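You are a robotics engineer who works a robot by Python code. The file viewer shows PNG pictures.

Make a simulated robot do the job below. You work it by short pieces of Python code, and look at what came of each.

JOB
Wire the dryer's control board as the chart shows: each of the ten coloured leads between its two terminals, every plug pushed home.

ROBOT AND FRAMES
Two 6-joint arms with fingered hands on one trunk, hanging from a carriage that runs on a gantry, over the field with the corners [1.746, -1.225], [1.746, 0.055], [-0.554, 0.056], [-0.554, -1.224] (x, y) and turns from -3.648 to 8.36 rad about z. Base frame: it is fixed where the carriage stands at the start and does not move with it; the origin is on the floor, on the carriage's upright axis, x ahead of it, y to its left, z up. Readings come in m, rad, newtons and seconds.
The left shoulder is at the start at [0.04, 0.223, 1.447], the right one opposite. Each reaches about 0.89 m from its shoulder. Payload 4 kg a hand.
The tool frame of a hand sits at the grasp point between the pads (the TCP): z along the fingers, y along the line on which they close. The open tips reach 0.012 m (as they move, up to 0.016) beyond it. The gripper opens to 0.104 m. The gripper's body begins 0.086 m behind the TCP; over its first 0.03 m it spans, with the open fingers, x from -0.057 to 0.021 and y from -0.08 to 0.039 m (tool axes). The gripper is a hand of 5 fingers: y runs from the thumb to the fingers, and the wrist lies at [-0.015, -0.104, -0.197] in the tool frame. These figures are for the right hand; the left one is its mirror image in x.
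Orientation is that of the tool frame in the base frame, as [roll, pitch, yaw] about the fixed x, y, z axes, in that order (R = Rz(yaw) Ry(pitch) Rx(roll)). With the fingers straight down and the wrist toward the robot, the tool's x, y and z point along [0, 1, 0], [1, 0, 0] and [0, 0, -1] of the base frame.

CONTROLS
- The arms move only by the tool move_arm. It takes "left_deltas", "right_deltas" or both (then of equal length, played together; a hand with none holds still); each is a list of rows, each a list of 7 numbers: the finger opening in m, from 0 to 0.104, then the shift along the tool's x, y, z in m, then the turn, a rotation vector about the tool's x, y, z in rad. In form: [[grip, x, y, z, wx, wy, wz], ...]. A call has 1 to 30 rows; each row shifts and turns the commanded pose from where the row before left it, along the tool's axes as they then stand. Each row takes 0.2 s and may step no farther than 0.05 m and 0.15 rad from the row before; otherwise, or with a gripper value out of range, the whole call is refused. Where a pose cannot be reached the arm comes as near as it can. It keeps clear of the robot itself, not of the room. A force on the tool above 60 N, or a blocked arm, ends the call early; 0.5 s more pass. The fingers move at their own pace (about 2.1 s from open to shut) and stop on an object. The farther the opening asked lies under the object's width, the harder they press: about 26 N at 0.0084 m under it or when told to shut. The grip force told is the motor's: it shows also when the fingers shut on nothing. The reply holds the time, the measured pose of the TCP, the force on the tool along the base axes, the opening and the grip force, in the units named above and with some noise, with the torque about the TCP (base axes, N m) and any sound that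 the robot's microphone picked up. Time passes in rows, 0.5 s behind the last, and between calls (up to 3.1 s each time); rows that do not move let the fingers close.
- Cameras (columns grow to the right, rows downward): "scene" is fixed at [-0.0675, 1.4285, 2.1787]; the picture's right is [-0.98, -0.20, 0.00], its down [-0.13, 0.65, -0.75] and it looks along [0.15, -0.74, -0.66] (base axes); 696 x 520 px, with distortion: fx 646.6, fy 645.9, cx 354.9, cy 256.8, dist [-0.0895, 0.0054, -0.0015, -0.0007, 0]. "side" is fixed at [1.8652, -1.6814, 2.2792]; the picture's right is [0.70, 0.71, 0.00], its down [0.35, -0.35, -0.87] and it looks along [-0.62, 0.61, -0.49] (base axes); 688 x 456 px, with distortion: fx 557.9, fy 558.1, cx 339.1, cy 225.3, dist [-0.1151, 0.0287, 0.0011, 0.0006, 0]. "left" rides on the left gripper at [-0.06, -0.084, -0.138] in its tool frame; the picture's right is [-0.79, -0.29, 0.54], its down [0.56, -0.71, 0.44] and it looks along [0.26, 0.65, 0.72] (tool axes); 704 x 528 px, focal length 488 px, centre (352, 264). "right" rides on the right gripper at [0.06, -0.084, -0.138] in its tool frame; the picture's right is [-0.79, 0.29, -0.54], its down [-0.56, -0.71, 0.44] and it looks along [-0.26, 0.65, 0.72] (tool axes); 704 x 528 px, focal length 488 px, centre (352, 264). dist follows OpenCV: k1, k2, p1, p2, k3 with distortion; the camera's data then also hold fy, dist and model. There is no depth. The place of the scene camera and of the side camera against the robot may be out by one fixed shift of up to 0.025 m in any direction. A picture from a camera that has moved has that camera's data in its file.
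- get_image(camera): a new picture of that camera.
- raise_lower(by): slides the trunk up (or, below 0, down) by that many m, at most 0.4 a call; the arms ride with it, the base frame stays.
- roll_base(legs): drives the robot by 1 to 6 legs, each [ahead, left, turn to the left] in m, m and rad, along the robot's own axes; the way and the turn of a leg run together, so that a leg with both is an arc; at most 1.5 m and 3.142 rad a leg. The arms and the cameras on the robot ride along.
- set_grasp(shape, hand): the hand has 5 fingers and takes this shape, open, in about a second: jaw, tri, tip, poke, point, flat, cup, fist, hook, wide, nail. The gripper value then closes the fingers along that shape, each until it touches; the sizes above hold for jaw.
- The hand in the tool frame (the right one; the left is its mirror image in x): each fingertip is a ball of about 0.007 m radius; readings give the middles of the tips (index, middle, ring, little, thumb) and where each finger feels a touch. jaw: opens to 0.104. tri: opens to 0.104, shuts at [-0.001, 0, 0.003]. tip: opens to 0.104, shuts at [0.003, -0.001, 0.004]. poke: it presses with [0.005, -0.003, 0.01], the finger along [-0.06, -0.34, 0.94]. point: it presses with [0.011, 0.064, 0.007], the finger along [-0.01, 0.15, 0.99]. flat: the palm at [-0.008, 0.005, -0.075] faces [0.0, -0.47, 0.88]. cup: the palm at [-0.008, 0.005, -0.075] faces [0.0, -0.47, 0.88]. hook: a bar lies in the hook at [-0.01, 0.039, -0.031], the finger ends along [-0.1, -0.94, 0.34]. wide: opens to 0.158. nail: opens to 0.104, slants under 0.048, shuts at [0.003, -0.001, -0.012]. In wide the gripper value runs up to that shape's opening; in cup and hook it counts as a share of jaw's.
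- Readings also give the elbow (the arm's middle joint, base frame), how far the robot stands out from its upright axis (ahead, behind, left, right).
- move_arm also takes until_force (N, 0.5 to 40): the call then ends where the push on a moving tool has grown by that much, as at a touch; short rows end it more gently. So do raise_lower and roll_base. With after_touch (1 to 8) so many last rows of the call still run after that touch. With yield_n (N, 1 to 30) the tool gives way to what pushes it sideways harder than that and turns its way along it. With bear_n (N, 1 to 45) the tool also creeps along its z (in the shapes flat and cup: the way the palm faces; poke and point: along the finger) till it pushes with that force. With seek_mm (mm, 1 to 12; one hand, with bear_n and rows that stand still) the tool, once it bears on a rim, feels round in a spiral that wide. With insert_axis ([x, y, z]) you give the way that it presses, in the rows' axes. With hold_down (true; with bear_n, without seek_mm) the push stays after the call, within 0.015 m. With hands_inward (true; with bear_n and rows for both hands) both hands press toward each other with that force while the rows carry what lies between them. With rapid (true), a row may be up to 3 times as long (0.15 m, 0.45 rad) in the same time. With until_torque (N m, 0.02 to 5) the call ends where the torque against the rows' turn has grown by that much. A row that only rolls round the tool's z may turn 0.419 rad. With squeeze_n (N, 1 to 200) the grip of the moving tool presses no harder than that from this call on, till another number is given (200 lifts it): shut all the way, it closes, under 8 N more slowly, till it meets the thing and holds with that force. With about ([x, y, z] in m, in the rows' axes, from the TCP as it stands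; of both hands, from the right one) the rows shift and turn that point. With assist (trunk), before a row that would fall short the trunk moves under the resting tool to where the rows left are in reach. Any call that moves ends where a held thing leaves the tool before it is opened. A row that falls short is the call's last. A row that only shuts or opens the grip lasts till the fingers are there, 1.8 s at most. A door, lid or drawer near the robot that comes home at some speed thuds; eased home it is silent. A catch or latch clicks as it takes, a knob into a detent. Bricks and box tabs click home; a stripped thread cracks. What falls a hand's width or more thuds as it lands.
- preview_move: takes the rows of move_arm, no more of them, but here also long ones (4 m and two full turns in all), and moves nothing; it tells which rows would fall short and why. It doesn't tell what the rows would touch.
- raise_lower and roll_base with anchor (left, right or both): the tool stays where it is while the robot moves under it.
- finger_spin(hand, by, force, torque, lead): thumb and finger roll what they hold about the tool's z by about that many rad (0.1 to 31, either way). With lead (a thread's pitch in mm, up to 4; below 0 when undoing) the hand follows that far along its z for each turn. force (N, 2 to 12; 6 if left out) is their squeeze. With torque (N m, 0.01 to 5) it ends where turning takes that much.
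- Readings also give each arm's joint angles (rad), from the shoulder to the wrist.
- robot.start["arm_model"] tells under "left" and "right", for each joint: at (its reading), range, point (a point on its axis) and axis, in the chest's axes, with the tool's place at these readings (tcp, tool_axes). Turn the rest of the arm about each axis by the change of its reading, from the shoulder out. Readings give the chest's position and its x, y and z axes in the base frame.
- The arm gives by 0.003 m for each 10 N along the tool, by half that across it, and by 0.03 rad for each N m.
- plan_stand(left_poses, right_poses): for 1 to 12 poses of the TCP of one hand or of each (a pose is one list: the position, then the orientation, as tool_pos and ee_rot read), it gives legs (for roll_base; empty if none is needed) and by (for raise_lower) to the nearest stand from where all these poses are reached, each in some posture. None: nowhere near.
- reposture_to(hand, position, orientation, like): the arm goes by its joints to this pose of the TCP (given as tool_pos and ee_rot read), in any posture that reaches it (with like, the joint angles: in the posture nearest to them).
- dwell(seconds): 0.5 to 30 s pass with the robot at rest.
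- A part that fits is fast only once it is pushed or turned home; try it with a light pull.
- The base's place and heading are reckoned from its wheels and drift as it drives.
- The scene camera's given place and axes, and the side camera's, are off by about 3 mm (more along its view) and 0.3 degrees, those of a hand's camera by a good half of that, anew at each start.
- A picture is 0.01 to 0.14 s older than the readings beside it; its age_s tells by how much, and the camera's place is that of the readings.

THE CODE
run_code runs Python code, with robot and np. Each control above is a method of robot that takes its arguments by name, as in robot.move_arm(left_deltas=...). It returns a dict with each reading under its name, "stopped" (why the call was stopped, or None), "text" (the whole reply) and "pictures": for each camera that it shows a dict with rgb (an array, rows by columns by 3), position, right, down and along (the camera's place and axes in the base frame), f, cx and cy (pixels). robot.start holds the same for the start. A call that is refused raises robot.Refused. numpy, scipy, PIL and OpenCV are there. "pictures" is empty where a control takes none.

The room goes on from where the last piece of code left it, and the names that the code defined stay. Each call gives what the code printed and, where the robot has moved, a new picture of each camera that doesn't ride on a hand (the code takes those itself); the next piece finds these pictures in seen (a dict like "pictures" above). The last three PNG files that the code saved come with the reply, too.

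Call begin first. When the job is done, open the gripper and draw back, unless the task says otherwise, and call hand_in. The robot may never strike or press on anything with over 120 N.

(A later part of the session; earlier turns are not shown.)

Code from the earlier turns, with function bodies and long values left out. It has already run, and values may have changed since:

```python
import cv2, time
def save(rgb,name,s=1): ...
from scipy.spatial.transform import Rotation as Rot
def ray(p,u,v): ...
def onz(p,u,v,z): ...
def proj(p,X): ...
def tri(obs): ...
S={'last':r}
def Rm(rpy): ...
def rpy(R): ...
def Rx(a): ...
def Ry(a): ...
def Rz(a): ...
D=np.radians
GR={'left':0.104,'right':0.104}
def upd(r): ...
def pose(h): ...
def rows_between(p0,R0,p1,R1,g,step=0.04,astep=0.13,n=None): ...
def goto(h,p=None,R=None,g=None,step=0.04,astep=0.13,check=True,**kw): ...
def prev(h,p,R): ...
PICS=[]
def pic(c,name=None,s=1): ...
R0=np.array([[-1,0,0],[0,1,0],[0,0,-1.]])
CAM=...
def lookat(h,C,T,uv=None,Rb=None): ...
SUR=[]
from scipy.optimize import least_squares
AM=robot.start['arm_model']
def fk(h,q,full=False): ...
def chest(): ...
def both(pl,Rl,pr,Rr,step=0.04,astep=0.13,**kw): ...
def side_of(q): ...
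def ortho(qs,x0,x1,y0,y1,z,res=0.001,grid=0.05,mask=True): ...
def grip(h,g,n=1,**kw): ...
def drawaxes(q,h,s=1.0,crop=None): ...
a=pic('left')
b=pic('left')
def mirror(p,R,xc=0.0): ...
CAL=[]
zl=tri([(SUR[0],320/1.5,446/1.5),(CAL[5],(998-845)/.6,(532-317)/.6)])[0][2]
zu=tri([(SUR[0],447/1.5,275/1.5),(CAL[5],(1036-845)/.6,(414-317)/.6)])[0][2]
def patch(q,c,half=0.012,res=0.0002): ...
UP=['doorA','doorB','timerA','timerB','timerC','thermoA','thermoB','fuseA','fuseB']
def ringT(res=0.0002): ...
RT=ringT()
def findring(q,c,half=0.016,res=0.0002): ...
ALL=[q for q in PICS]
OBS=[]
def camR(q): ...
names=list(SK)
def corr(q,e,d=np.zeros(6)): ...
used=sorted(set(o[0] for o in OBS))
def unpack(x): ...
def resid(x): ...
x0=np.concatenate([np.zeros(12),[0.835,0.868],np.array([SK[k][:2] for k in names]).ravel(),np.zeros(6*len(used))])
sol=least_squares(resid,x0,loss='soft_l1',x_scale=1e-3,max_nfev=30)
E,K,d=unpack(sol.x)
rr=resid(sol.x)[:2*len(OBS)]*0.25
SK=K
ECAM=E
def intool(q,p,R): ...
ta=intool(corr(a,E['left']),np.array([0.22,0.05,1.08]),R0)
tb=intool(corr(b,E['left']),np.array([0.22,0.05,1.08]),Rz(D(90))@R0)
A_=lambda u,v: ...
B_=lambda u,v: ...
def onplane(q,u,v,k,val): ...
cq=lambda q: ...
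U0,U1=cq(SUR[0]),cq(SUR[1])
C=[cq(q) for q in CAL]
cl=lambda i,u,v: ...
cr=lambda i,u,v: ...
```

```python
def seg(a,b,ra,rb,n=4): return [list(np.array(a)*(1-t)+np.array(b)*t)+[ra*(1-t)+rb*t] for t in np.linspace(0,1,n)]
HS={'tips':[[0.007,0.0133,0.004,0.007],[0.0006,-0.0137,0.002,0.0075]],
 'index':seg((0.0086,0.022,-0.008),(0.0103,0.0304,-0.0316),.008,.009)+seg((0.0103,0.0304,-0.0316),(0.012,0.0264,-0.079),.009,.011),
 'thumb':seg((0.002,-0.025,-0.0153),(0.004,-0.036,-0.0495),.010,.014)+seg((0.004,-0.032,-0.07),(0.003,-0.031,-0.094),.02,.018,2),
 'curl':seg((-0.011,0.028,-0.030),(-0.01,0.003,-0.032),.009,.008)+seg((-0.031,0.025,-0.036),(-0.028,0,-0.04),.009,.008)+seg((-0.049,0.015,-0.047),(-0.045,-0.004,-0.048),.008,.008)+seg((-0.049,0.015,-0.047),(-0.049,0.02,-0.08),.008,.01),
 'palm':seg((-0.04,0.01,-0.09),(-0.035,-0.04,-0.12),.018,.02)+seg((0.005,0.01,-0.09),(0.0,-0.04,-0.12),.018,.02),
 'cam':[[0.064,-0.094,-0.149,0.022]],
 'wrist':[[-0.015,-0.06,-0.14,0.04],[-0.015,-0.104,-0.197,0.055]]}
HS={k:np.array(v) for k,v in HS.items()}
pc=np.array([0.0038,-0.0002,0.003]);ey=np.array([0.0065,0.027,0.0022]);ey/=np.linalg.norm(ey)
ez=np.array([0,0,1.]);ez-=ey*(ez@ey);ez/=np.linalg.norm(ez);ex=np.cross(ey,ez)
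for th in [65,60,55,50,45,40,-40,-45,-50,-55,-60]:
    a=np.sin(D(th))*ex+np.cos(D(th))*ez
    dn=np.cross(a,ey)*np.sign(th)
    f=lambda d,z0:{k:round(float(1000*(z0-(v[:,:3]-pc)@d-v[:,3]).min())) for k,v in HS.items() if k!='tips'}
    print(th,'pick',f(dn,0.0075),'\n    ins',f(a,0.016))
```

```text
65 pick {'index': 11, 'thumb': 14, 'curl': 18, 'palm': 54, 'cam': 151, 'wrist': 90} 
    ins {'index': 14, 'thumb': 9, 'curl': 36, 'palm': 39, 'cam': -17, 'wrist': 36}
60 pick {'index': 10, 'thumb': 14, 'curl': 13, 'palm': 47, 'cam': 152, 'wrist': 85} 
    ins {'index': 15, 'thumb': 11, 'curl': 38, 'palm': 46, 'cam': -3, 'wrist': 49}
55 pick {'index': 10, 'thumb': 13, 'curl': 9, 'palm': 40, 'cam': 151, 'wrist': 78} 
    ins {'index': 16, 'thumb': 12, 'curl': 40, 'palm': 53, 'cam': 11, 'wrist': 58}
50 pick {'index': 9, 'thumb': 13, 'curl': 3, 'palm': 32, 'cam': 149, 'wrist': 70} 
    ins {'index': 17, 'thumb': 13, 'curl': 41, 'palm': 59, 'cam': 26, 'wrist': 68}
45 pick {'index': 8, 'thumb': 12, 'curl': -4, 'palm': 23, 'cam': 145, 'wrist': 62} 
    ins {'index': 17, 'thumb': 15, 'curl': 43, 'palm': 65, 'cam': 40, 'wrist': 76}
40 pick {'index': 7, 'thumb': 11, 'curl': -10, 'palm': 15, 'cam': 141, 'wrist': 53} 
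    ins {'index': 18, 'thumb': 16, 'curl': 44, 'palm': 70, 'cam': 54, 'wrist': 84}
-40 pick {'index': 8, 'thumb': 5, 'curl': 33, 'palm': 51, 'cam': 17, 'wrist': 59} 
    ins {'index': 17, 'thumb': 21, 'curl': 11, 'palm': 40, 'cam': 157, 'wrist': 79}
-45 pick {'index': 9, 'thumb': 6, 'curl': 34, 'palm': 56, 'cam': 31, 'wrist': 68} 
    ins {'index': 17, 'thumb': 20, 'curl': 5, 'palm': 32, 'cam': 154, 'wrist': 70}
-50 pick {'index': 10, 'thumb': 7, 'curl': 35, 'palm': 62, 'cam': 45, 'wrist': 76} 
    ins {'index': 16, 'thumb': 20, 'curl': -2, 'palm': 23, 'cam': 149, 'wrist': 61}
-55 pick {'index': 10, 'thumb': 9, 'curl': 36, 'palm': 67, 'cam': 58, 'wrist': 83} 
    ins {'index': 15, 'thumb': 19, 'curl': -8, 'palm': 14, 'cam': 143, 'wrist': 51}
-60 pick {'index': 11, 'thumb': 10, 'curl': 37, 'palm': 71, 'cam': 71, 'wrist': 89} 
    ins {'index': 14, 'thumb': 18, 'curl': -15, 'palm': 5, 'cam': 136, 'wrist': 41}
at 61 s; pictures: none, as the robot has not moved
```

```python
JI=[0,1,3,4,5,6]
def rod(ax,a):
    K=np.array([[0,-ax[2],ax[1]],[ax[2],0,-ax[0]],[-ax[1],ax[0],0]]);return np.eye(3)+np.sin(a)*K+(1-np.cos(a))*K@K
AMN={h:dict(P=np.array(AM[h]['point']),A=np.array([np.array(a)/max(np.linalg.norm(a),1e-9) for a in AM[h]['axis']]),at=np.array(AM[h]['at']),lo=np.array(AM[h]['range'])[:,0],hi=np.array(AM[h]['range'])[:,1],tcp=np.array(AM[h]['tcp']),T=np.array(AM[h]['tool_axes']).T) for h in AM}
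def fkj(h,q):
    m=AMN[h];R=np.eye(3);t=np.zeros(3);Ps=[];As=[]
    for i in JI:
        P=m['P'][i];Ps.append(R@P+t);As.append(R@m['A'][i])
        Ri=rod(m['A'][i],q[i]-m['at'][i]);t=t+R@(P-Ri@P);R=R@Ri
    p=R@m['tcp']+t;Ps=np.array(Ps);As=np.array(As)
    return p,R@m['T'],np.vstack([np.cross(As,p-Ps).T,As.T]),Ps
def logR(R):
    w=np.array([R[2,1]-R[1,2],R[0,2]-R[2,0],R[1,0]-R[0,1]])/2;s=np.linalg.norm(w);c=(np.trace(R)-1)/2
    return w*(np.arctan2(s,c)/s) if s>1e-9 else w
def ik(h,p,R,q0,it=40):
    q=np.array(q0,float);W=np.array([1,1,1,.3,.3,.3])
    for _ in range(it):
        pp,RR,J,Ps=fkj(h,q);e=np.concatenate([p-pp,logR(R@RR.T)])*W
        if np.linalg.norm(e)<3e-4: return q,True,Ps
        J=J*W[:,None];dq=J.T@np.linalg.solve(J@J.T+1e-4*np.eye(6),e);dq*=min(1,0.4/abs(dq).max())
        q[JI]+=dq
    return q,False,Ps
def margin(h,q):
    m=AMN[h];lo=m['lo'].copy();lo[1]=0.02 if q[0]>0.75 else 0.2;lo[3]=0.35
    return min((q-lo)[JI].min(),(m['hi']-q)[JI].min(),abs(q[5])-0.15)
def evalstand(h,st,poses,q0=None):
    c=np.array([st[0],st[1],st[3]]);Rc=Rz(st[2]);q=AMN[h]['at'].copy() if q0 is None else q0;ms=[];Q=[];zs=[]
    for p,R in poses:
        q,ok,Ps=ik(h,Rc.T@(p-c),Rc.T@R,q)
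        if not ok: return -9,Q,0
        ms.append(margin(h,q));Q.append(q.copy());zs.append(Ps[2][2]+c[2])
    return min(ms),Q,min(zs)
MX=np.diag([-1,1,1.])
def pinch(h):
    s=np.array([1,1,1.]) if h=='right' else np.array([-1,1,1.])
    return pc*s,ex*s,ey*s,ez*s
def frame_from(a_t,y_t,a_w,y_w):
    def F(a,y):
        a=a/np.linalg.norm(a);y=y-a*(y@a);y/=np.linalg.norm(y);return np.stack([a,y,np.cross(a,y)],1)
    return F(np.array(a_w,float),np.array(y_w,float))@F(np.array(a_t,float),np.array(y_t,float)).T
def plugaxis(h,th):
    c,x,y,z=pinch(h);return np.sin(th)*x+np.cos(th)*z
def pickpose(h,c_w,ang,th=D(52),roll=0):
    c,x,y,z=pinch(h);a_w=np.array([np.cos(ang),np.sin(ang),0]);sg=1 if h=='right' else -1
    y_w=sg*np.cross(a_w,[0,0,1]);y_w=y_w*np.cos(roll)+np.array([0,0,np.sin(roll)])
    R=frame_from(plugaxis(h,th),y,a_w,y_w);return np.array(c_w)-R@c,R
def inspose(h,c_w,psi,a_t=None,c_t=None):
    # psi: turn of the closing line from +Y
    c,x,y,z=pinch(h)
    R=frame_from(plugaxis(h,D(52)) if a_t is None else a_t,y,[0,0,-1],[-np.sin(psi),np.cos(psi),0]);return np.array(c_w)-R@(c if c_t is None else c_t),R
def interp(A,B,n):
    rv=logR(A[1].T@B[1]);return [(A[0]+(B[0]-A[0])*t,A[1]@Rot.from_rotvec(rv*t).as_matrix()) for t in np.linspace(0,1,n)]
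def best_stand(h,poses,xs,ys,hs,zs):
    out=[]
    for x in xs:
        for y in ys:
            for hd in hs:
                for z in zs:
                    m,Q,ze=evalstand(h,(x,y,hd,z),poses)
                    if ze>0.95: out.append((round(m,2),round(x,2),round(y,2),round(np.degrees(hd)),round(z,2),round(ze,2)))
    return sorted(out)[::-1]
A=pickpose('right',[0.105,0.078,0.808],np.pi)
for psi in [0,30,60,90]:
    B=inspose('right',SK['fuseB']+[0,0,0.03],D(psi))
    t0=time.time();print(psi,best_stand('right',interp(A,B,4),np.arange(-0.4,0.11,0.1),[-0.55,-0.45,-0.35,-0.25],[np.pi/2],[1.447,1.35,1.25])[:4],time.time()-t0)
```

```text
0 [(np.float64(0.29), np.float64(-0.4), -0.25, 90, 1.35, np.float64(1.07)), (np.float64(0.29), np.float64(-0.4), -0.35, 90, 1.25, np.float64(1.0)), (np.float64(0.2), np.float64(-0.3), -0.25, 90, 1.35, np.float64(1.04)), (np.float64(0.17), np.float64(-0.3), -0.25, 90, 1.45, np.float64(1.13))] 0.6711163520812988
30 [(np.float64(0.35), np.float64(-0.3), -0.35, 90, 1.25, np.float64(0.98)), (np.float64(0.26), np.float64(-0.4), -0.35, 90, 1.25, np.float64(1.02)), (np.float64(0.2), np.float64(-0.3), -0.45, 90, 1.25, np.float64(0.98)), (np.float64(0.19), np.float64(-0.2), -0.25, 90, 1.35, np.float64(1.03))] 0.6719486713409424
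60 [(np.float64(0.44), np.float64(-0.3), -0.35, 90, 1.25, np.float64(1.03)), (np.float64(0.43), np.float64(-0.2), -0.35, 90, 1.25, np.float64(0.97)), (np.float64(0.41), np.float64(-0.3), -0.35, 90, 1.35, np.float64(1.08)), (np.float64(0.27), np.float64(-0.3), -0.25, 90, 1.45, np.float64(1.17))] 0.6728191375732422
90 [(np.float64(0.43), np.float64(-0.2), -0.35, 90, 1.25, np.float64(0.98)), (np.float64(0.29), np.float64(-0.2), -0.25, 90, 1.35, np.float64(1.09)), (np.float64(0.07), np.float64(-0.2), -0.25, 90, 1.25, np.float64(1.07)), (np.float64(0.04), np.float64(-0.1), -0.25, 90, 1.25, np.float64(0.95))] 0.9497184753417969
at 61 s; pictures: none, as the robot has not moved
```

```python
TW={'R':np.eye(3),'t':np.zeros(3)}
def pose(h):
    r=S['last']; return TW['R']@np.array(r[h+'_tool_pos'])+TW['t'],TW['R']@Rm(r[h+'_ee_rot'])
def chest():
    r=S['last'];return TW['R']@np.array(r['chest position'])+TW['t'],TW['R']@np.array(r['chest axes']).T
def pic(c,name=None,s=1,n=1):
    qs=[robot.get_image(camera=c)['pictures'][c] for _ in range(n)]
    q=dict(qs[-1])
    if n>1:
        q['rgb']=np.mean([x['rgb'] for x in qs],0).astype(np.uint8);q['position']=np.mean([x['position'] for x in qs],0)
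        U,_,V=np.linalg.svd(np.mean([camR(x) for x in qs],0));R=U@V;q.update(right=R[:,0],down=R[:,1],along=R[:,2])
    if c in('left','right'):
        R=TW['R']@camR(q);q.update(position=TW['R']@q['position']+TW['t'],right=R[:,0],down=R[:,1],along=R[:,2])
        Rt=R@CAM[c]['Rc'].T;q['tool']=(q['position']-Rt@CAM[c]['pc'],Rt)
        q=corr(q,ECAM[c]);q['hand']=c
    if name: save(q['rgb'],name,s)
    return q
def stand():
    c,R=chest();return np.array([c[0],c[1],np.arctan2(R[1,0],R[0,0]),c[2]])
def parkpose(h):
    c,Rc=chest();s=1 if h=='left' else -1
    return c+Rc@np.array([0.45,0.38*s,-0.25]),Rc@Rz(-np.pi/2)@R0
def drive(x,y,hd=np.pi/2,z=None,**kw):
    st=stand()
    if z is not None and z-st[3]>0.01: upd(robot.raise_lower(by=float(z-st[3])))
    d=Rz(-st[2])@np.array([x-st[0],y-st[1],0]);dh=(hd-st[2]+np.pi)%(2*np.pi)-np.pi
    legs=[]
    if np.linalg.norm(d)>0.01: legs.append([float(d[0]),float(d[1]),0.])
    if abs(dh)>0.03: legs.append([0,0,float(dh)])
    if legs: upd(robot.roll_base(legs=legs,**kw))
    if z is not None and z-st[3]<-0.01: upd(robot.raise_lower(by=float(z-st[3])))
    return stand()
def rings(q,half=0.016,thr=0.65,keys=None):
    out={}
    for k in (keys or SK):
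        f=findring(q,SK[k],half)
        if f and f[2]>thr: out[k]=f
    return out
both(*parkpose('left'),*parkpose('right'))
print(drive(-0.25,-0.33,z=1.33))
pr,Rr=lookat('right',[0.1,0.08,1.14],[0.05,0.23,0.85],uv=(190,230))
print(prev('right',pr,Rr));goto('right',pr,Rr)
q=pic('right','right.png',n=3)
for k,f in rings(q).items(): print(k,f[0]-SK[k],f[2])
```

```text
[-0.2446 -0.3194  1.5749  1.3304]
every row is in reach
right fingertips at the last pose, as now bent (base frame): [[0.132, 0.17, 0.981], [0.156, 0.152, 1.033], [0.172, 0.151, 1.04], [0.189, 0.15, 1.046], [0.143, 0.126, 0.987]]
thermoA [ 0.0007 -0.0013  0.    ] 0.9289822
thermoB [ 0.0005 -0.0014  0.    ] 0.85657156
gasB [-0.0002 -0.0008  0.    ] 0.8699021
supA [ 0.0008 -0.0005  0.    ] 0.88023543
supB [ 0.0006 -0.0005  0.    ] 0.8816309
supC [ 0.0005 -0.0006  0.    ] 0.87518
supD [ 0.0004 -0.0006  0.    ] 0.87611467
timerA [ 0.0018 -0.0011  0.    ] 0.9324009
timerB [ 0.0015 -0.0011  0.    ] 0.9269592
timerC [ 0.0014 -0.0011  0.    ] 0.9351811
motorC [ 0.0012 -0.0004  0.    ] 0.8726848
at 70 s; pictures: scene, side, right.png
```

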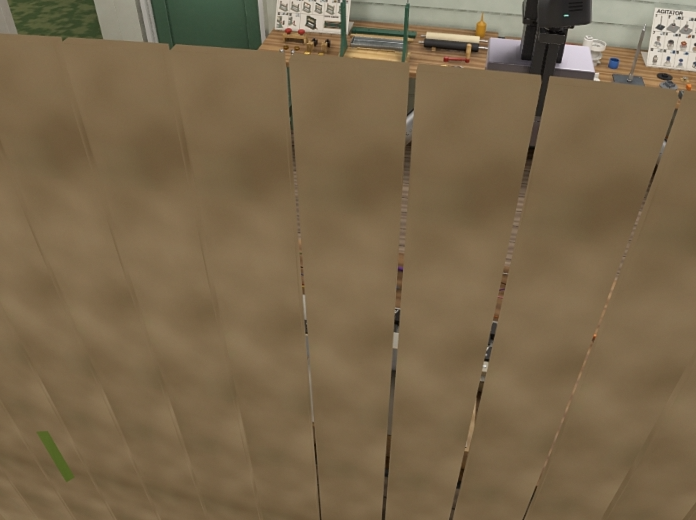

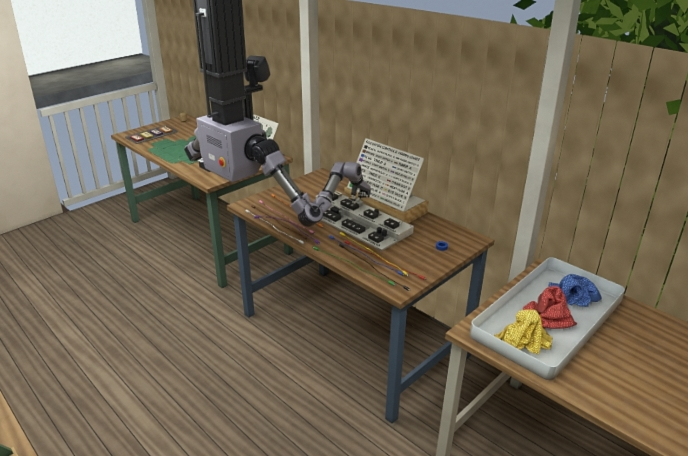

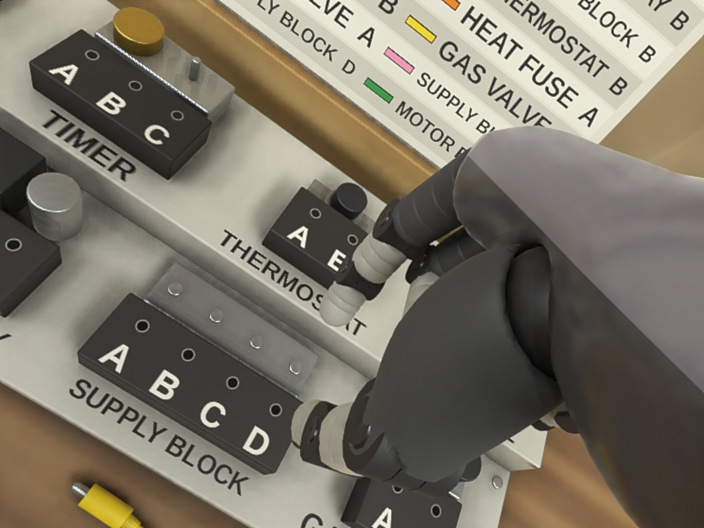

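```python
def xq(q,R,t):
    o=dict(q);o.update(position=R@q['position']+t,right=R@q['right'],down=R@q['down'],along=R@q['along'])
    if 'tool' in q: o['tool']=(R@q['tool'][0]+t,R@q['tool'][1])
    return o
def register(qs,half=0.016,thr=0.65,keys=None,apply=True,sz=0.002):
    if isinstance(qs,dict): qs=[qs]
    ob=[(q,k,f[1]) for q in qs for k,f in rings(q,half,thr,keys).items()]
    if not ob: print('register: no rings');return None
    c=np.mean([SK[k] for q,k,uv in ob],0)
    def RT_(x): R=Rz(x[3]);return R,c-R@c+x[:3]
    def res(x): return np.concatenate([(proj(xq(q,*RT_(x)),SK[k])[0]-uv)/0.4 for q,k,uv in ob]+[x/np.array([.005,.005,sz,.004])])
    s=least_squares(res,np.zeros(4),loss='soft_l1',x_scale=1e-3)
    R,t=RT_(s.x);print('register',[k for q,k,uv in ob],'corr mm/mrad',(s.x*1000).round(1),'maxres',round(abs(s.fun[:-4]).max()*.4,2))
    if apply: TW['R']=R@TW['R'];TW['t']=R@TW['t']+t
    return R,t
register(q)
def crop(q,X,half=60,s=4,marks=None,lines=None):
    u,v=np.round(proj(q,X)[0]).astype(int)
    M=np.array([[s,0,-(u-half)*s+(s-1)/2],[0,s,-(v-half)*s+(s-1)/2]],float)
    im=cv2.warpAffine(np.asarray(q['rgb']).astype(np.uint8),M,(2*half*s,2*half*s),flags=cv2.INTER_CUBIC)
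    T=lambda P:(proj(q,P)*s+M[:,2])
    for P,c in (marks or []):
        for x in T(P): cv2.drawMarker(im,tuple(np.round(x).astype(int)),c,cv2.MARKER_CROSS,7,1)
    for P,c in (lines or []):
        cv2.polylines(im,[np.round(T(P)*16).astype(np.int32)],True,c,1,cv2.LINE_AA,4)
    return im
c0=np.array([0.107,0.078,0.807])
A=pickpose('right',c0+[0,0,0.05],np.pi)
print(prev('right',*A))
goto('right',A[0]+[0,0,0.05],A[1]);goto('right',*A)
q1=pic('right','right.png',n=3)
pr,Rr=lookat('right',c0+[-0.0,-0.0,0.24],c0,uv=(190,260));print(pr)
goto('right',pr,Rr);q2=pic('right',n=3)
save(np.hstack([crop(q1,c0,70,5,[(c0,(255,0,0))]),crop(q2,c0,70,5,[(c0,(255,0,0))])]),'m.png')
```

```text
register ['thermoA', 'thermoB', 'gasB', 'supA', 'supB', 'supC', 'supD', 'timerA', 'timerB', 'timerC', 'motorC'] corr mm/mrad [-0.7  0.1  1.5  1.3] maxres 0.14
every row is in reach
right fingertips at the last pose, as now bent (base frame): [[0.109, 0.101, 0.853], [0.147, 0.068, 0.885], [0.163, 0.061, 0.881], [0.179, 0.053, 0.877], [0.104, 0.056, 0.853]]
goto err right [-0.0026  0.0022 -0.0023] 0.002444486618242422
[0.168  0.0762 0.8858]
at 74 s; pictures: scene, side, right.png, m.png
```

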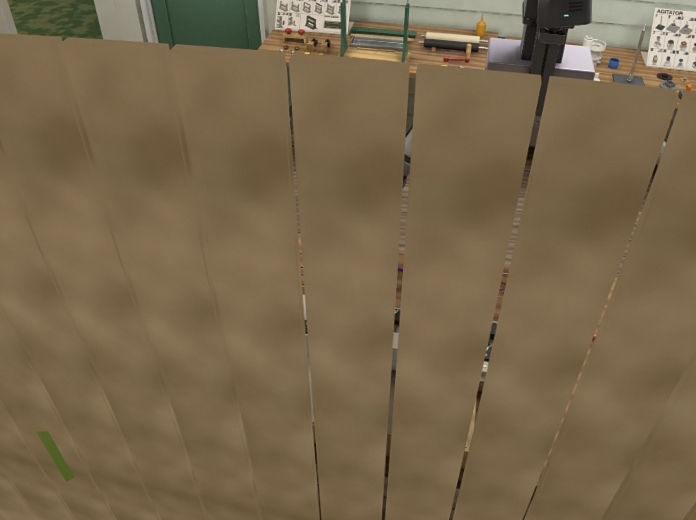

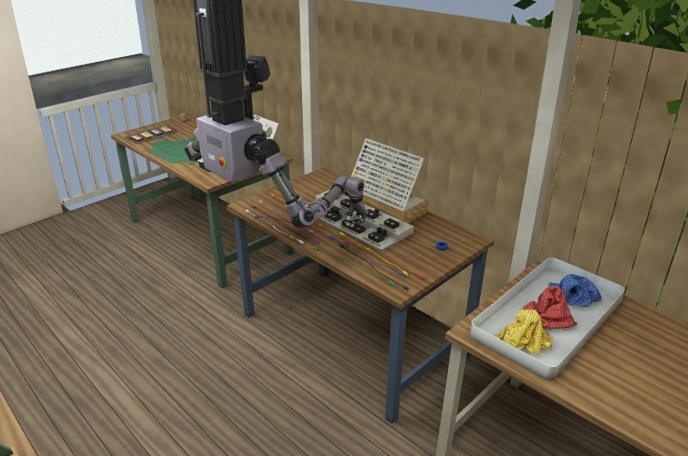

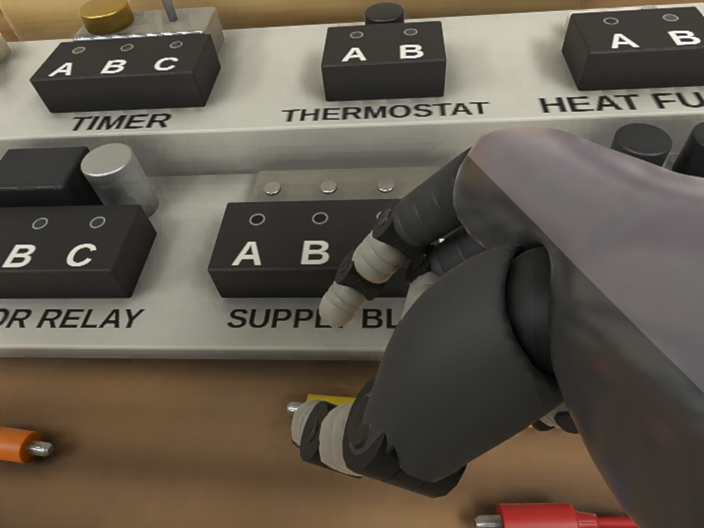

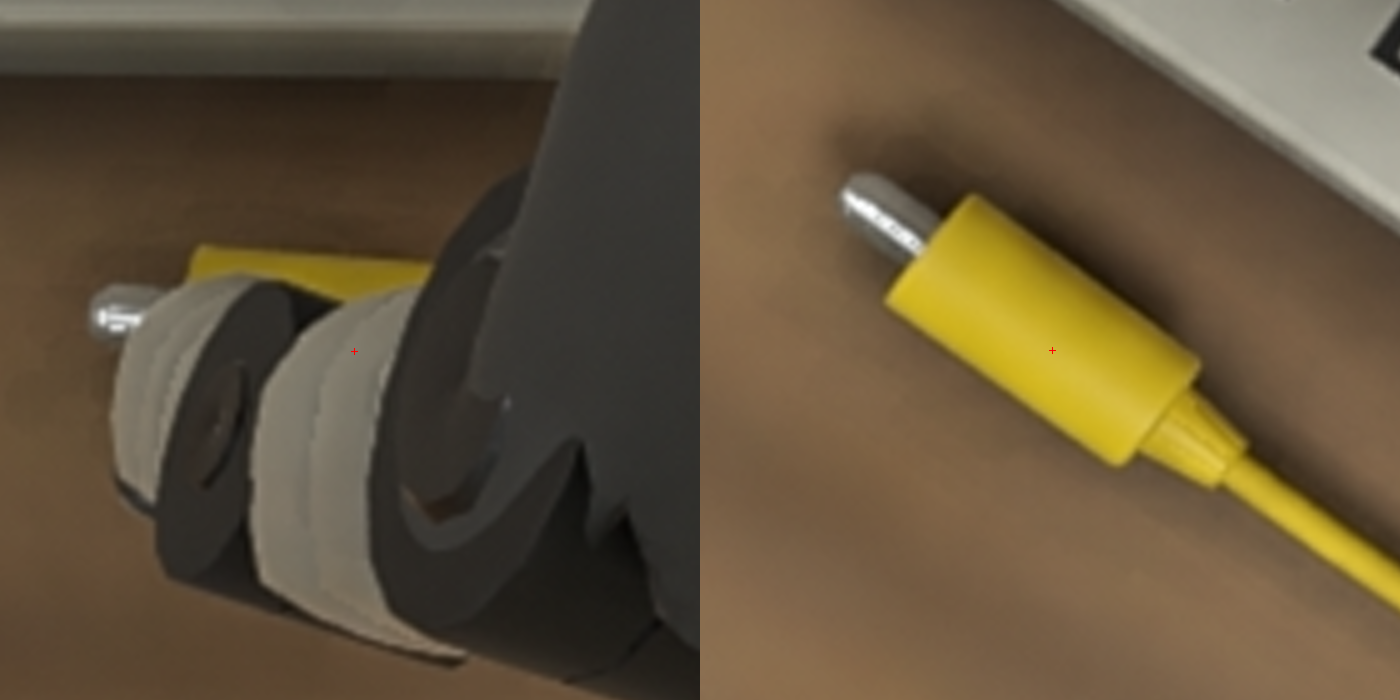

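```python
def uncrop(q,X,x,y,half=60,s=4):
    u,v=np.round(proj(q,X)[0]).astype(int);return (x-(s-1)/2)/s+u-half,(y-(s-1)/2)/s+v-half
g=lambda x,y:uncrop(q2,c0,x-700,y,70,5)
X,e=tri([(q1,*uncrop(q1,c0,116,312,70,5)),(q2,*g(866,201))]);print('pin ball centre',X,e)
pts={n:onz(q2,*g(*xy),X[2]) for n,xy in dict(f1=(975,194),f2=(887,303),r1=(1201,364),r2=(1122,467),tip=(843,184),p1=(905,190),p2=(871,232),s1=(1249,446),s2=(1216,488),c1=(1330,518),c2=(1309,548)).items()}
dd=lambda a,b:round(np.linalg.norm(pts[a]-pts[b])*1000,1)
F=(pts['f1']+pts['f2'])/2;Rr_=(pts['r1']+pts['r2'])/2
print('dia',dd('f1','f2'),dd('r1','r2'),'len',np.linalg.norm(F-Rr_),'pin',np.linalg.norm(F-pts['tip']),dd('p1','p2'),'relief',np.linalg.norm((pts['s1']+pts['s2'])/2-Rr_),'cable',dd('c1','c2'),F,Rr_)
p0=pose('right')[0]
for i in range(3):
    upd(robot.dwell(seconds=0.5));print((pose('right')[0]-pr)*1000)
for i in range(5):
    grip('right',0.03);print('z',(pose('right')[0]-pr)*1000, S['last']['time_s'])
upd(robot.move_arm(right_deltas=[[0.03,0,0,-0.04,0,0,0]]*2));print(Rr.T@(pose('right')[0]-pr)*1000)
upd(robot.dwell(seconds=0.5));print(Rr.T@(pose('right')[0]-pr)*1000)
upd(robot.move_arm(right_deltas=[[0.03,0,0,0.04,0,0,0]]*2));print(Rr.T@(pose('right')[0]-pr)*1000)
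upd(robot.dwell(seconds=0.5));print(Rr.T@(pose('right')[0]-pr)*1000)
```

```text
pin ball centre [0.086  0.0803 0.8086] [array([-0.4,  0.1]), array([0.4, 0.1])]
dia 12.8 12.2 len 0.02586103948205041 pin 0.009535688178072793 4.9 relief 0.008273122028035328 cable 3.5 [0.0929 0.0799 0.8086] [0.1187 0.0783 0.8086]
[ 1.8484 -1.228   1.2512]
[ 1.7484 -1.2281  1.1512]
[ 1.7484 -1.2281  1.1512]
z [ 1.7484 -1.2281  1.1512] 76.1
z [ 1.8484 -1.228   1.1512] 76.4
z [ 1.8484 -1.228   1.1512] 76.7
z [ 1.8484 -1.228   1.1512] 77.0
z [ 1.8484 -1.228   1.1512] 77.3
[  0.2921  -0.9615 -79.0534]
[  0.3899  -0.7815 -79.5203]
[ 0.2431 -1.6646 -0.9089]
[ 0.2432 -1.9191 -0.7499]
at 80 s; pictures: scene, side
```

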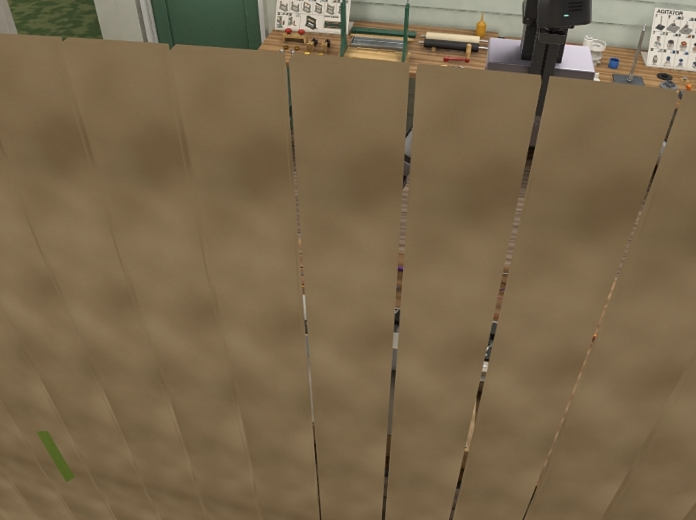

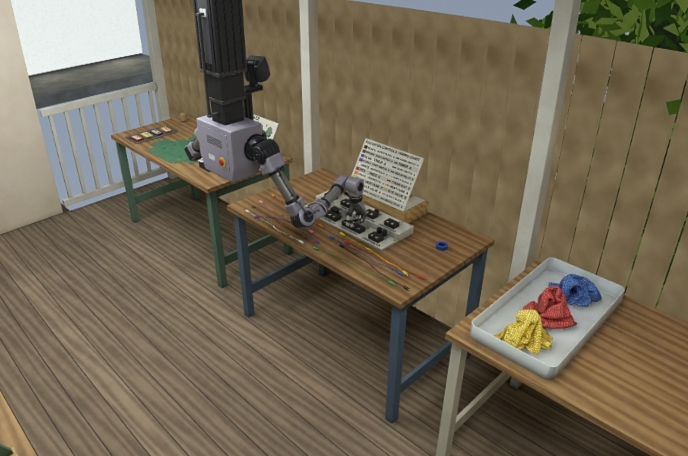

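```python
CMD={'left':None,'right':None}
def toW(P): return TW['R']@P[0]+TW['t'],TW['R']@P[1]
def cmd(h):
    if CMD[h] is None:
        upd(robot.dwell(seconds=0.5));r=S['last'];CMD[h]=(np.array(r[h+'_tool_pos']),Rm(r[h+'_ee_rot']))
    return toW(CMD[h])
def mv(rows,**kw):
    # rows: dict hand -> rows
    for h in rows: cmd(h)
    r=upd(robot.move_arm(**{h+'_deltas':v for h,v in rows.items()},**kw))
    for h,v in rows.items():
        p,R=CMD[h]
        for w in v: p=p+R@np.array(w[1:4]);R=R@Rot.from_rotvec(w[4:7]).as_matrix()
        CMD[h]=(p,R);GR[h]=v[-1][0]
        if r['stopped'] or 'out of reach' in r['text'] or any(k in kw for k in('bear_n','yield_n','seek_mm','about','assist')) or np.linalg.norm(p-r[h+'_tool_pos'])>0.006: CMD[h]=None
    return r
def goto(h,p=None,R=None,g=None,step=0.04,astep=0.13,**kw):
    p0,R0_=cmd(h)
    p=p0 if p is None else np.array(p,float);R=R0_ if R is None else R
    if g is not None: GR[h]=g
    rows=rows_between(p0,R0_,p,R,GR[h],step,astep)
    for i in range(0,len(rows),30):
        r=mv({h:rows[i:i+30]},**kw)
        if CMD[h] is None: break
    p1,R1=pose(h);e=np.linalg.norm(p1-p);ea=Rot.from_matrix(R1.T@R).magnitude()
    if not r['stopped'] and (e>0.005 or ea>0.03): print('goto err',h,p1-p,ea)
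    return r
def both(pl,Rl,pr,Rr,step=0.04,astep=0.13,**kw):
    a=cmd('left');b=cmd('right')
    n=max(len(rows_between(*a,np.array(pl),Rl,0,step,astep)),len(rows_between(*b,np.array(pr),Rr,0,step,astep)))
    l=rows_between(*a,np.array(pl),Rl,GR['left'],n=n);r_=rows_between(*b,np.array(pr),Rr,GR['right'],n=n)
    for i in range(0,n,30): r=mv({'left':l[i:i+30],'right':r_[i:i+30]},**kw)
    return r
def grip(h,g,n=1,**kw): return mv({h:[[g,0,0,0,0,0,0]]*n},**kw)
_drive=drive
def drive(*a,**k):
    s=_drive(*a,**k);CMD['left']=CMD['right']=None;return s
def tipsW(h):
    p,R=pose(h);t=np.array(S['last'][h+'_fingertips']);return p+R@t[0],p+R@t[4]
def st(h):
    r=S['last'];print('  F',r[h+'_wrist_force'],'w',r[h+'_gripper_width'],'gf',r[h+'_grasp_force'],'tips',r[h+'_fingertips'][0],r[h+'_fingertips'][4],[ (k,v) for k,v in r.items() if k.startswith(h) and 'touch' in k])
RB,LB,LP,RP=0.0064,0.026,0.010,0.0025
def outline(O,c,a):
    # silhouette sample points and outward directions of the barrel and pin
    v=c-O;v/=np.linalg.norm(v);n=np.cross(a,v);n/=np.linalg.norm(n);m=np.cross(n,a)  # m: away from camera
    P=[];N=[];tag=[]
    for s in(1,-1):
        for t in np.linspace(-0.011,0.011,12): P.append(c+a*t+s*RB*n);N.append(s*n);tag.append(0)
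        for t in np.linspace(0.016,0.020,3): P.append(c+a*t+s*RP*n);N.append(s*n);tag.append(2)
        e=c+s*a*LB/2;f=np.sign(-(e-O)@(s*a))  # end face seen?
        for ph in[-1.1,-0.85,-0.6,0.6,0.85,1.1]:
            P.append(e+RB*(np.sin(ph)*n+np.cos(ph)*m*(1 if f>0 else -1)));N.append(s*a);tag.append(1)
    b=c+a*(LB/2+LP-RP);w=np.cross(v,n)*np.sign(np.cross(v,n)@a)
    for ph in np.linspace(-1.2,1.2,5): d=np.cos(ph)*w+np.sin(ph)*n;P.append(b+RP*d);N.append(d);tag.append(2)
    return np.array(P),np.array(N),np.array(tag)
def samp(im,uv): return cv2.remap(im,uv[:,0:1].astype(np.float32),uv[:,1:2].astype(np.float32),cv2.INTER_LINEAR)[:,0]
def escore(q,im,c,a,dl=1.5,mask=None):
    P,N,tag=outline(q['position'],c,a);uv=proj(q,P);n=proj(q,P+N*1e-4)-uv;n/=np.linalg.norm(n,axis=1)[:,None]
    g=np.linalg.norm(samp(im,uv+dl*n)-samp(im,uv-dl*n),axis=1)
    return np.mean(np.sqrt(g+4))
def lab(q,sg):
    im=cv2.cvtColor(np.asarray(q['rgb']).astype(np.uint8),cv2.COLOR_RGB2LAB).astype(np.float32)*np.float32([0.5,1.5,1.5])
    return cv2.GaussianBlur(im,(0,0),sg)
from scipy.optimize import minimize
ZP=0.8086
def fitplug(q,c,ang,rng=0.005,z=None):
    z=ZP if z is None else z
    ax=lambda t:np.array([np.cos(t),np.sin(t),0]);im=lab(q,1.5);cand=[]
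    for dx in np.arange(-rng,rng+1e-6,0.00125):
        for dy in np.arange(-rng,rng+1e-6,0.00125):
            for da in(-.2,-.1,0,.1,.2): cand.append((escore(q,im,np.array([c[0]+dx,c[1]+dy,z]),ax(ang+da),2.5),c[0]+dx,c[1]+dy,ang+da))
    cand.sort(reverse=True);im=lab(q,0.8);best=None
    for s,x,y,t in cand[:4]:
        x0=np.array([x*1e3,y*1e3,t*20])
        o=minimize(lambda v:-escore(q,im,np.array([v[0]/1e3,v[1]/1e3,z]),ax(v[2]/20)),x0,method='Nelder-Mead',options=dict(initial_simplex=np.vstack([x0,x0+0.7*np.eye(3)]),xatol=0.02,fatol=1e-3))
        if best is None or o.fun<best.fun: best=o
    v=best.x;return np.array([v[0]/1e3,v[1]/1e3,z]),v[2]/20,-best.fun
def showplug(q,c,a,half=60,s=3,extra=None):
    P,N,t=outline(q['position'],c,a);im=crop(q,c,half,s,marks=extra)
    u,v=np.round(proj(q,c)[0]).astype(int)
    for x in (proj(q,P)-[u-half,v-half])*s+(s-1)/2: cv2.circle(im,tuple(np.round(x).astype(int)),1,(0,255,255),-1)
    return im
ax2=lambda t:np.array([np.cos(t),np.sin(t),0])
c,ang,s=fitplug(q2,c0,np.pi);print(c,np.degrees(ang),s)
A=pickpose('right',c,ang,th=D(55),roll=D(3))
goto('right',A[0]+[0,0,0.03],A[1],g=0.026)
goto('right',A[0]+[0,0,0.008],A[1])
r=goto('right',A[0]+[0,0,-0.004],A[1],step=0.001,until_force=2.5)
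print(r['text']);print(tipsW('right'),c)
q=pic('right','right.png')
save(np.hstack([showplug(q2,c,ax2(ang),70,4),showplug(q,c,ax2(ang),70,4)]),'m.png')
```

```text
[0.1058 0.0791 0.8086] 175.61691794718888 7.19443941116333
STOPPED: stopped in row 5 (right hand): the force on the tool changed by as much as was asked; the commanded pose now lies on the row's line, as far along as the tool got
time_s: 85.2
left_tool_pos: [-0.6244, 0.1285, 1.0774]
left_ee_rot: [3.139, 0.003, -3.136]
left_wrist_force: [-0.1, -0.2, -0.5]
left_ft_torque: [0.04, 0.05, 0.0]
left_gripper_width: 0.031
left_grasp_force: 0.1
left_shape: tip
left_fingertips: [[-0.0072, 0.0209, 0.004], [0.01, -0.0038, -0.0473], [0.0261, -0.0061, -0.0556], [0.0421, -0.0098, -0.0623], [0.0001, -0.0232, 0.0038]]
left_joint angles: [0.061, 0.906, 0.0, 2.344, 0.716, -1.531, 0.583]
left_elbow: [-0.7378, -0.2399, 1.1225]
right_tool_pos: [0.1128, 0.0769, 0.812]
right_ee_rot: [-3.123, -0.624, 2.824]
right_wrist_force: [0.1, -1.3, 1.1]
right_ft_torque: [-0.06, 0.03, 0.01]
right_gripper_width: 0.0261
right_grasp_force: 0.0
right_shape: tip
right_fingertips: [[0.0064, 0.0186, 0.0043], [-0.0113, -0.0046, -0.0466], [-0.0267, -0.0071, -0.0551], [-0.0424, -0.0107, -0.0608], [0.0003, -0.0212, 0.0033]]
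right_touch: [-, -, -, -, [-0.0059, -0.0228, 0.0123]]
right_joint angles: [-0.415, 0.616, 0.0, 1.859, 0.833, -0.567, 0.536]
right_elbow: [0.1781, -0.3668, 1.0623]
right joints allow a turn about the tool's z of: [1.92, -0.175]
trunk travel left (down, up): [-0.583, 0.217]
robot x, y, heading: [-0.2444, -0.3191, 1.576]
stands out: [0.498, 0.109, 0.576, 0.494]
chest position: [-0.2446, -0.3194, 1.3304]
chest axes: [[-0.0041, 1.0, 0.0], [-1.0, -0.0041, 0.0], [0.0, 0.0, 1.0]]
stopped in row 5 (right hand): the force on the tool changed by as much as was asked; the commanded pose now lies on the row's line, as far along as the tool got
(array([0.1105, 0.0971, 0.8135]), array([0.1038, 0.0574, 0.8113])) [0.1058 0.0791 0.8086]
at 85 s; pictures: scene, side, right.png, m.png
```

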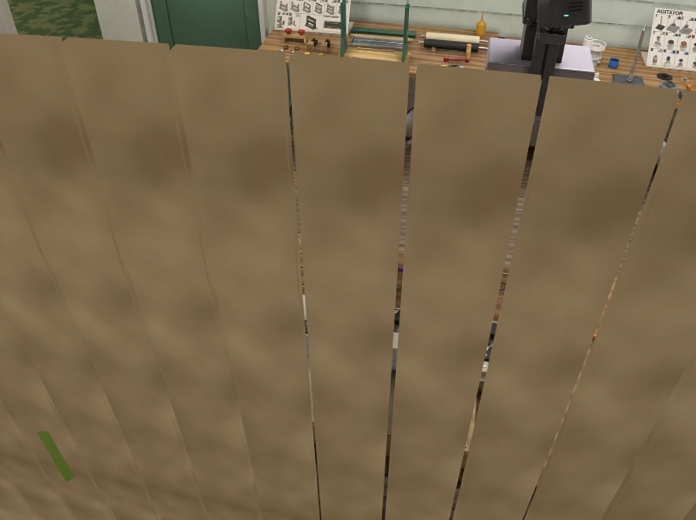

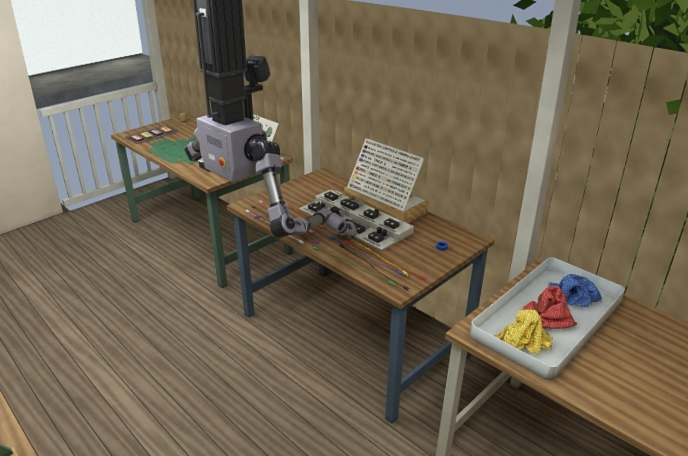

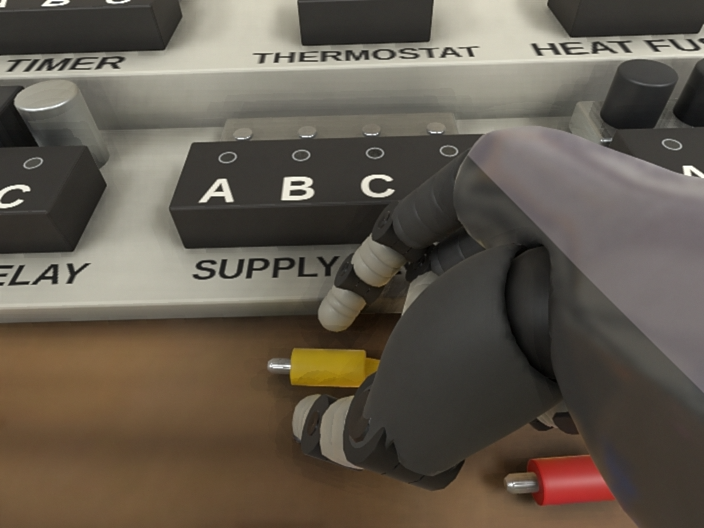

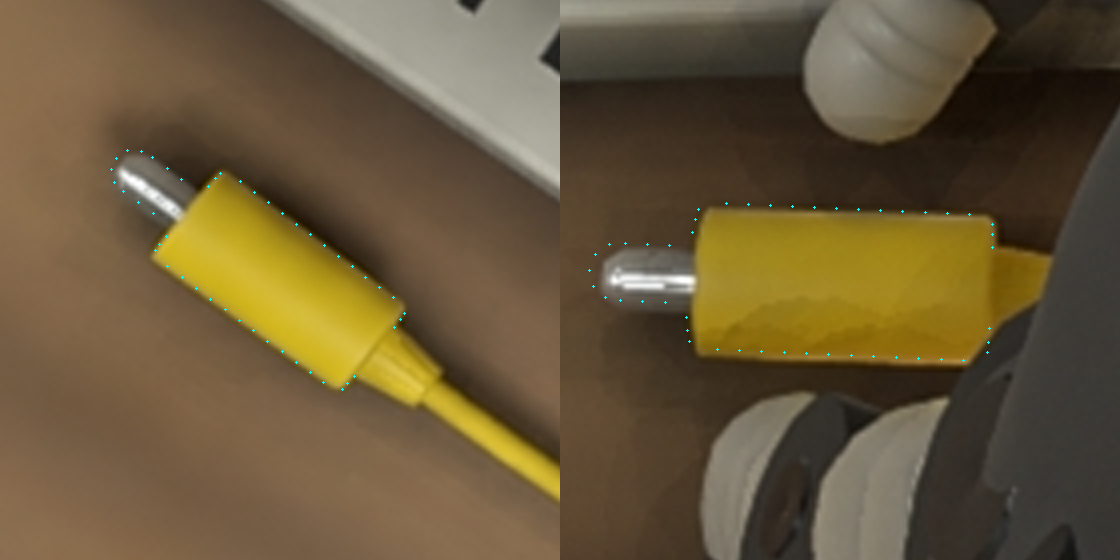

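```python
A=pickpose('right',c,ang,th=D(55),roll=D(-3.5))
goto('right',A[0]+[0,0,0.006],A[1])
r=goto('right',A[0]+[0,0,-0.003],A[1],step=0.001,until_force=2)
st('right');print(tipsW('right'))
r=grip('right',0.0,squeeze_n=15);st('right');print(tipsW('right'))
r=grip('right',0.0,3);st('right')
qa=pic('right')
p,R=cmd('right')
goto('right',p+[0,0,0.04],step=0.008);st('right')
qb=pic('right')
P=lambda h:pose(h)[0]+pose(h)[1]@pinch(h)[0]
save(np.hstack([crop(qa,c,70,4),crop(qb,P('right'),70,4)]),'m.png');save(qb['rgb'],'right.png')
```

```text
STOPPED: stopped in row 4 (right hand): the force on the tool changed by as much as was asked; the commanded pose now lies on the row's line, as far along as the tool got
  F [-0.8, -1.6, 1.9] w 0.0235 gf 0.2 tips [0.0076, 0.0181, 0.0055] [-0.0002, -0.0202, 0.0025] [('right_touch', [[0.0082, 0.0279, 0.0008], None, None, None, None])]
(array([0.1063, 0.0973, 0.811 ]), array([0.1019, 0.0584, 0.814 ]))
  F [0.5, 0.2, 2.1] w 0.0058 gf 5.6 tips [0.0058, 0.0058, 0.0036] [-0.0024, -0.0102, 0.0021] [('right_touch', [[0.0044, 0.0044, 0.0052], None, None, None, [-0.0026, -0.0047, 0.005]])]
(array([0.1052, 0.086 , 0.8143]), array([0.1072, 0.0681, 0.8131]))
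  F [0.7, 0.5, 2.8] w 0.0066 gf 4.9 tips [0.0064, 0.0086, 0.0044] [-0.0009, -0.0093, 0.0029] [('right_touch', [[0.0035, 0.0046, 0.0052], None, None, None, [0.0, -0.0041, 0.0056]])]
STOPPED: stopped in row 4 (right hand): the held thing left the tool; the commanded pose is now the measured one
  > stopped in row 4 (right hand): the held thing left the tool; the commanded pose is now the measured one
  F [-0.2, 0.7, -0.4] w 0.0002 gf 7.9 tips [0.0065, 0.0053, 0.0047] [0.0003, -0.0052, 0.0022] []
at 92 s; pictures: scene, side, m.png, right.png
```

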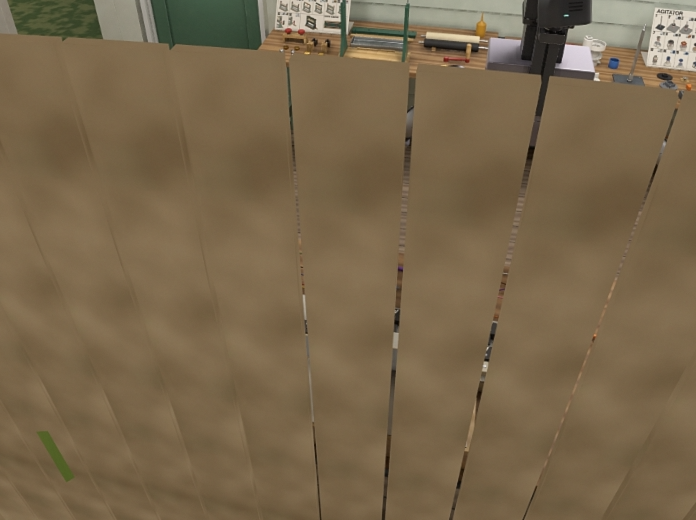

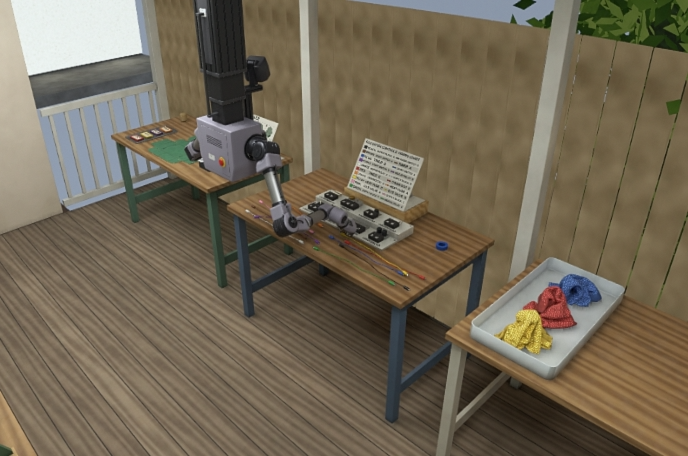

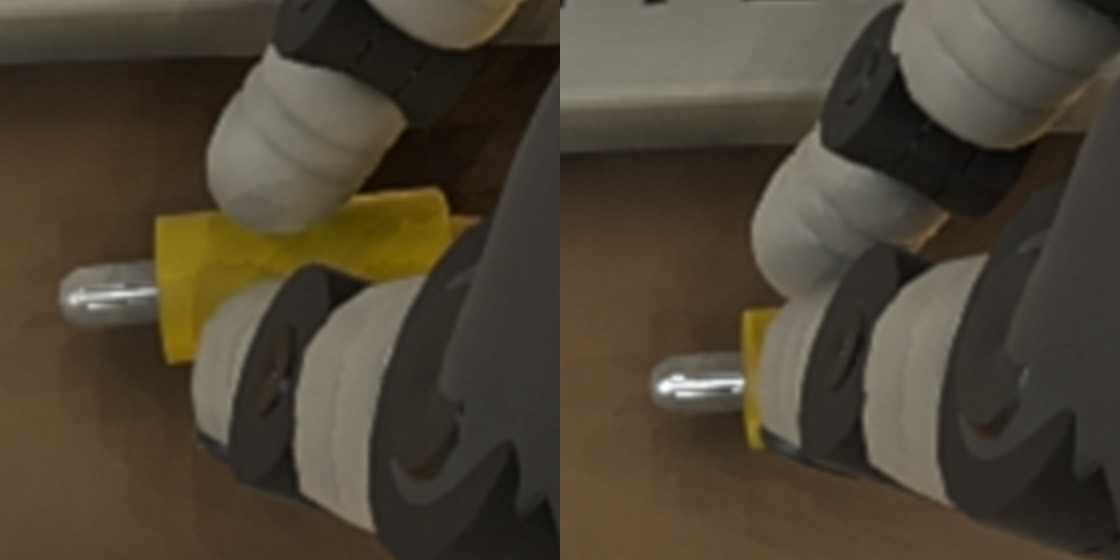

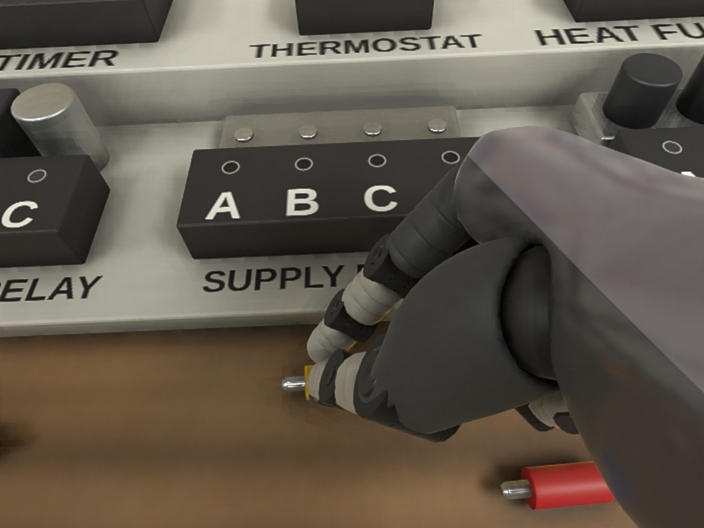

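```python
goto('right',cmd('right')[0]+[0,0,0.08],g=0.024)
print(drive(-0.2,-0.5))
c0=np.array([0.115,-0.112,ZP])
def lookplug(h,c0,H=0.24,yaw=0):
    goto(h,*lookat(h,c0+[0,0,H],c0,uv=(190,260) if h=='right' else (514,260),Rb=Rz(yaw)@R0))
    return pic(h,n=2)
q=lookplug('right',c0)
c,ang,s=fitplug(q,c0,np.pi+0.1);print(c,np.degrees(ang),s)
A=pickpose('right',c,ang,th=D(55),roll=D(-2))
print(prev('right',*A).split('\n')[0])
goto('right',A[0]+[0,0,0.04],A[1],g=0.024)
goto('right',A[0]+[0,0,0.008],A[1])
r=goto('right',A[0]+[0,0,-0.005],A[1],step=0.001,until_force=2)
st('right');print(tipsW('right'),pose('right')[0]-A[0])
for i in range(3):
    goto('right',cmd('right')[0]+[0,0,-0.001]);r=grip('right',0.024,3);st('right');print(tipsW('right'),pose('right')[0]-A[0])
    if r['right_wrist_force'][2]>6: break
qa=pic('right')
save(np.hstack([showplug(q,c,ax2(ang),70,4),showplug(qa,c,ax2(ang),70,4)]),'m.png')
```

```text
[-0.201  -0.4996  1.5779  1.3321]
[ 0.1124 -0.115   0.8086] 188.21590133058058 6.211614608764648
every row is in reach
STOPPED: stopped in row 7 (right hand): the force on the tool changed by as much as was asked; the commanded pose now lies on the row's line, as far along as the tool got
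  F [-0.4, 0.4, 0.7] w 0.0207 gf 0.0 tips [0.0081, 0.018, 0.0052] [0.0008, -0.0201, 0.0027] []
(array([ 0.1095, -0.0955,  0.811 ]), array([ 0.1135, -0.1342,  0.8127])) [0.0002 0.001  0.0036]
  F [-0.2, -0.3, 1.9] w 0.0268 gf 6.1 tips [0.0064, 0.0179, 0.0044] [0.0008, -0.0201, 0.0027] [('right_touch', [None, None, None, None, [-0.0047, -0.0217, 0.0113]])]
(array([ 0.1108, -0.0951,  0.8102]), array([ 0.113 , -0.1335,  0.8122])) [-0.0003  0.0017  0.0031]
  F [-0.1, -0.4, 5.4] w 0.0268 gf 0.0 tips [0.0063, 0.0182, 0.0042] [-0.0003, -0.0219, 0.0028] [('right_touch', [None, None, None, None, [-0.006, -0.0243, 0.0109]])]
(array([ 0.1111, -0.0957,  0.8104]), array([ 0.1136, -0.1363,  0.812 ])) [-0.0003  0.0008  0.0033]
  F [0.3, -2.5, 9.0] w 0.0228 gf 0.1 tips [0.0068, 0.0183, 0.0035] [-0.0001, -0.0195, 0.0031] [('right_touch', [[0.0029, 0.0204, 0.0121], None, None, None, [-0.0067, -0.0213, 0.011]])]
(array([ 0.111 , -0.0956,  0.8114]), array([ 0.1134, -0.134 ,  0.8118])) [-0.0004  0.0007  0.0035]
at 108 s; pictures: scene, side, m.png
```

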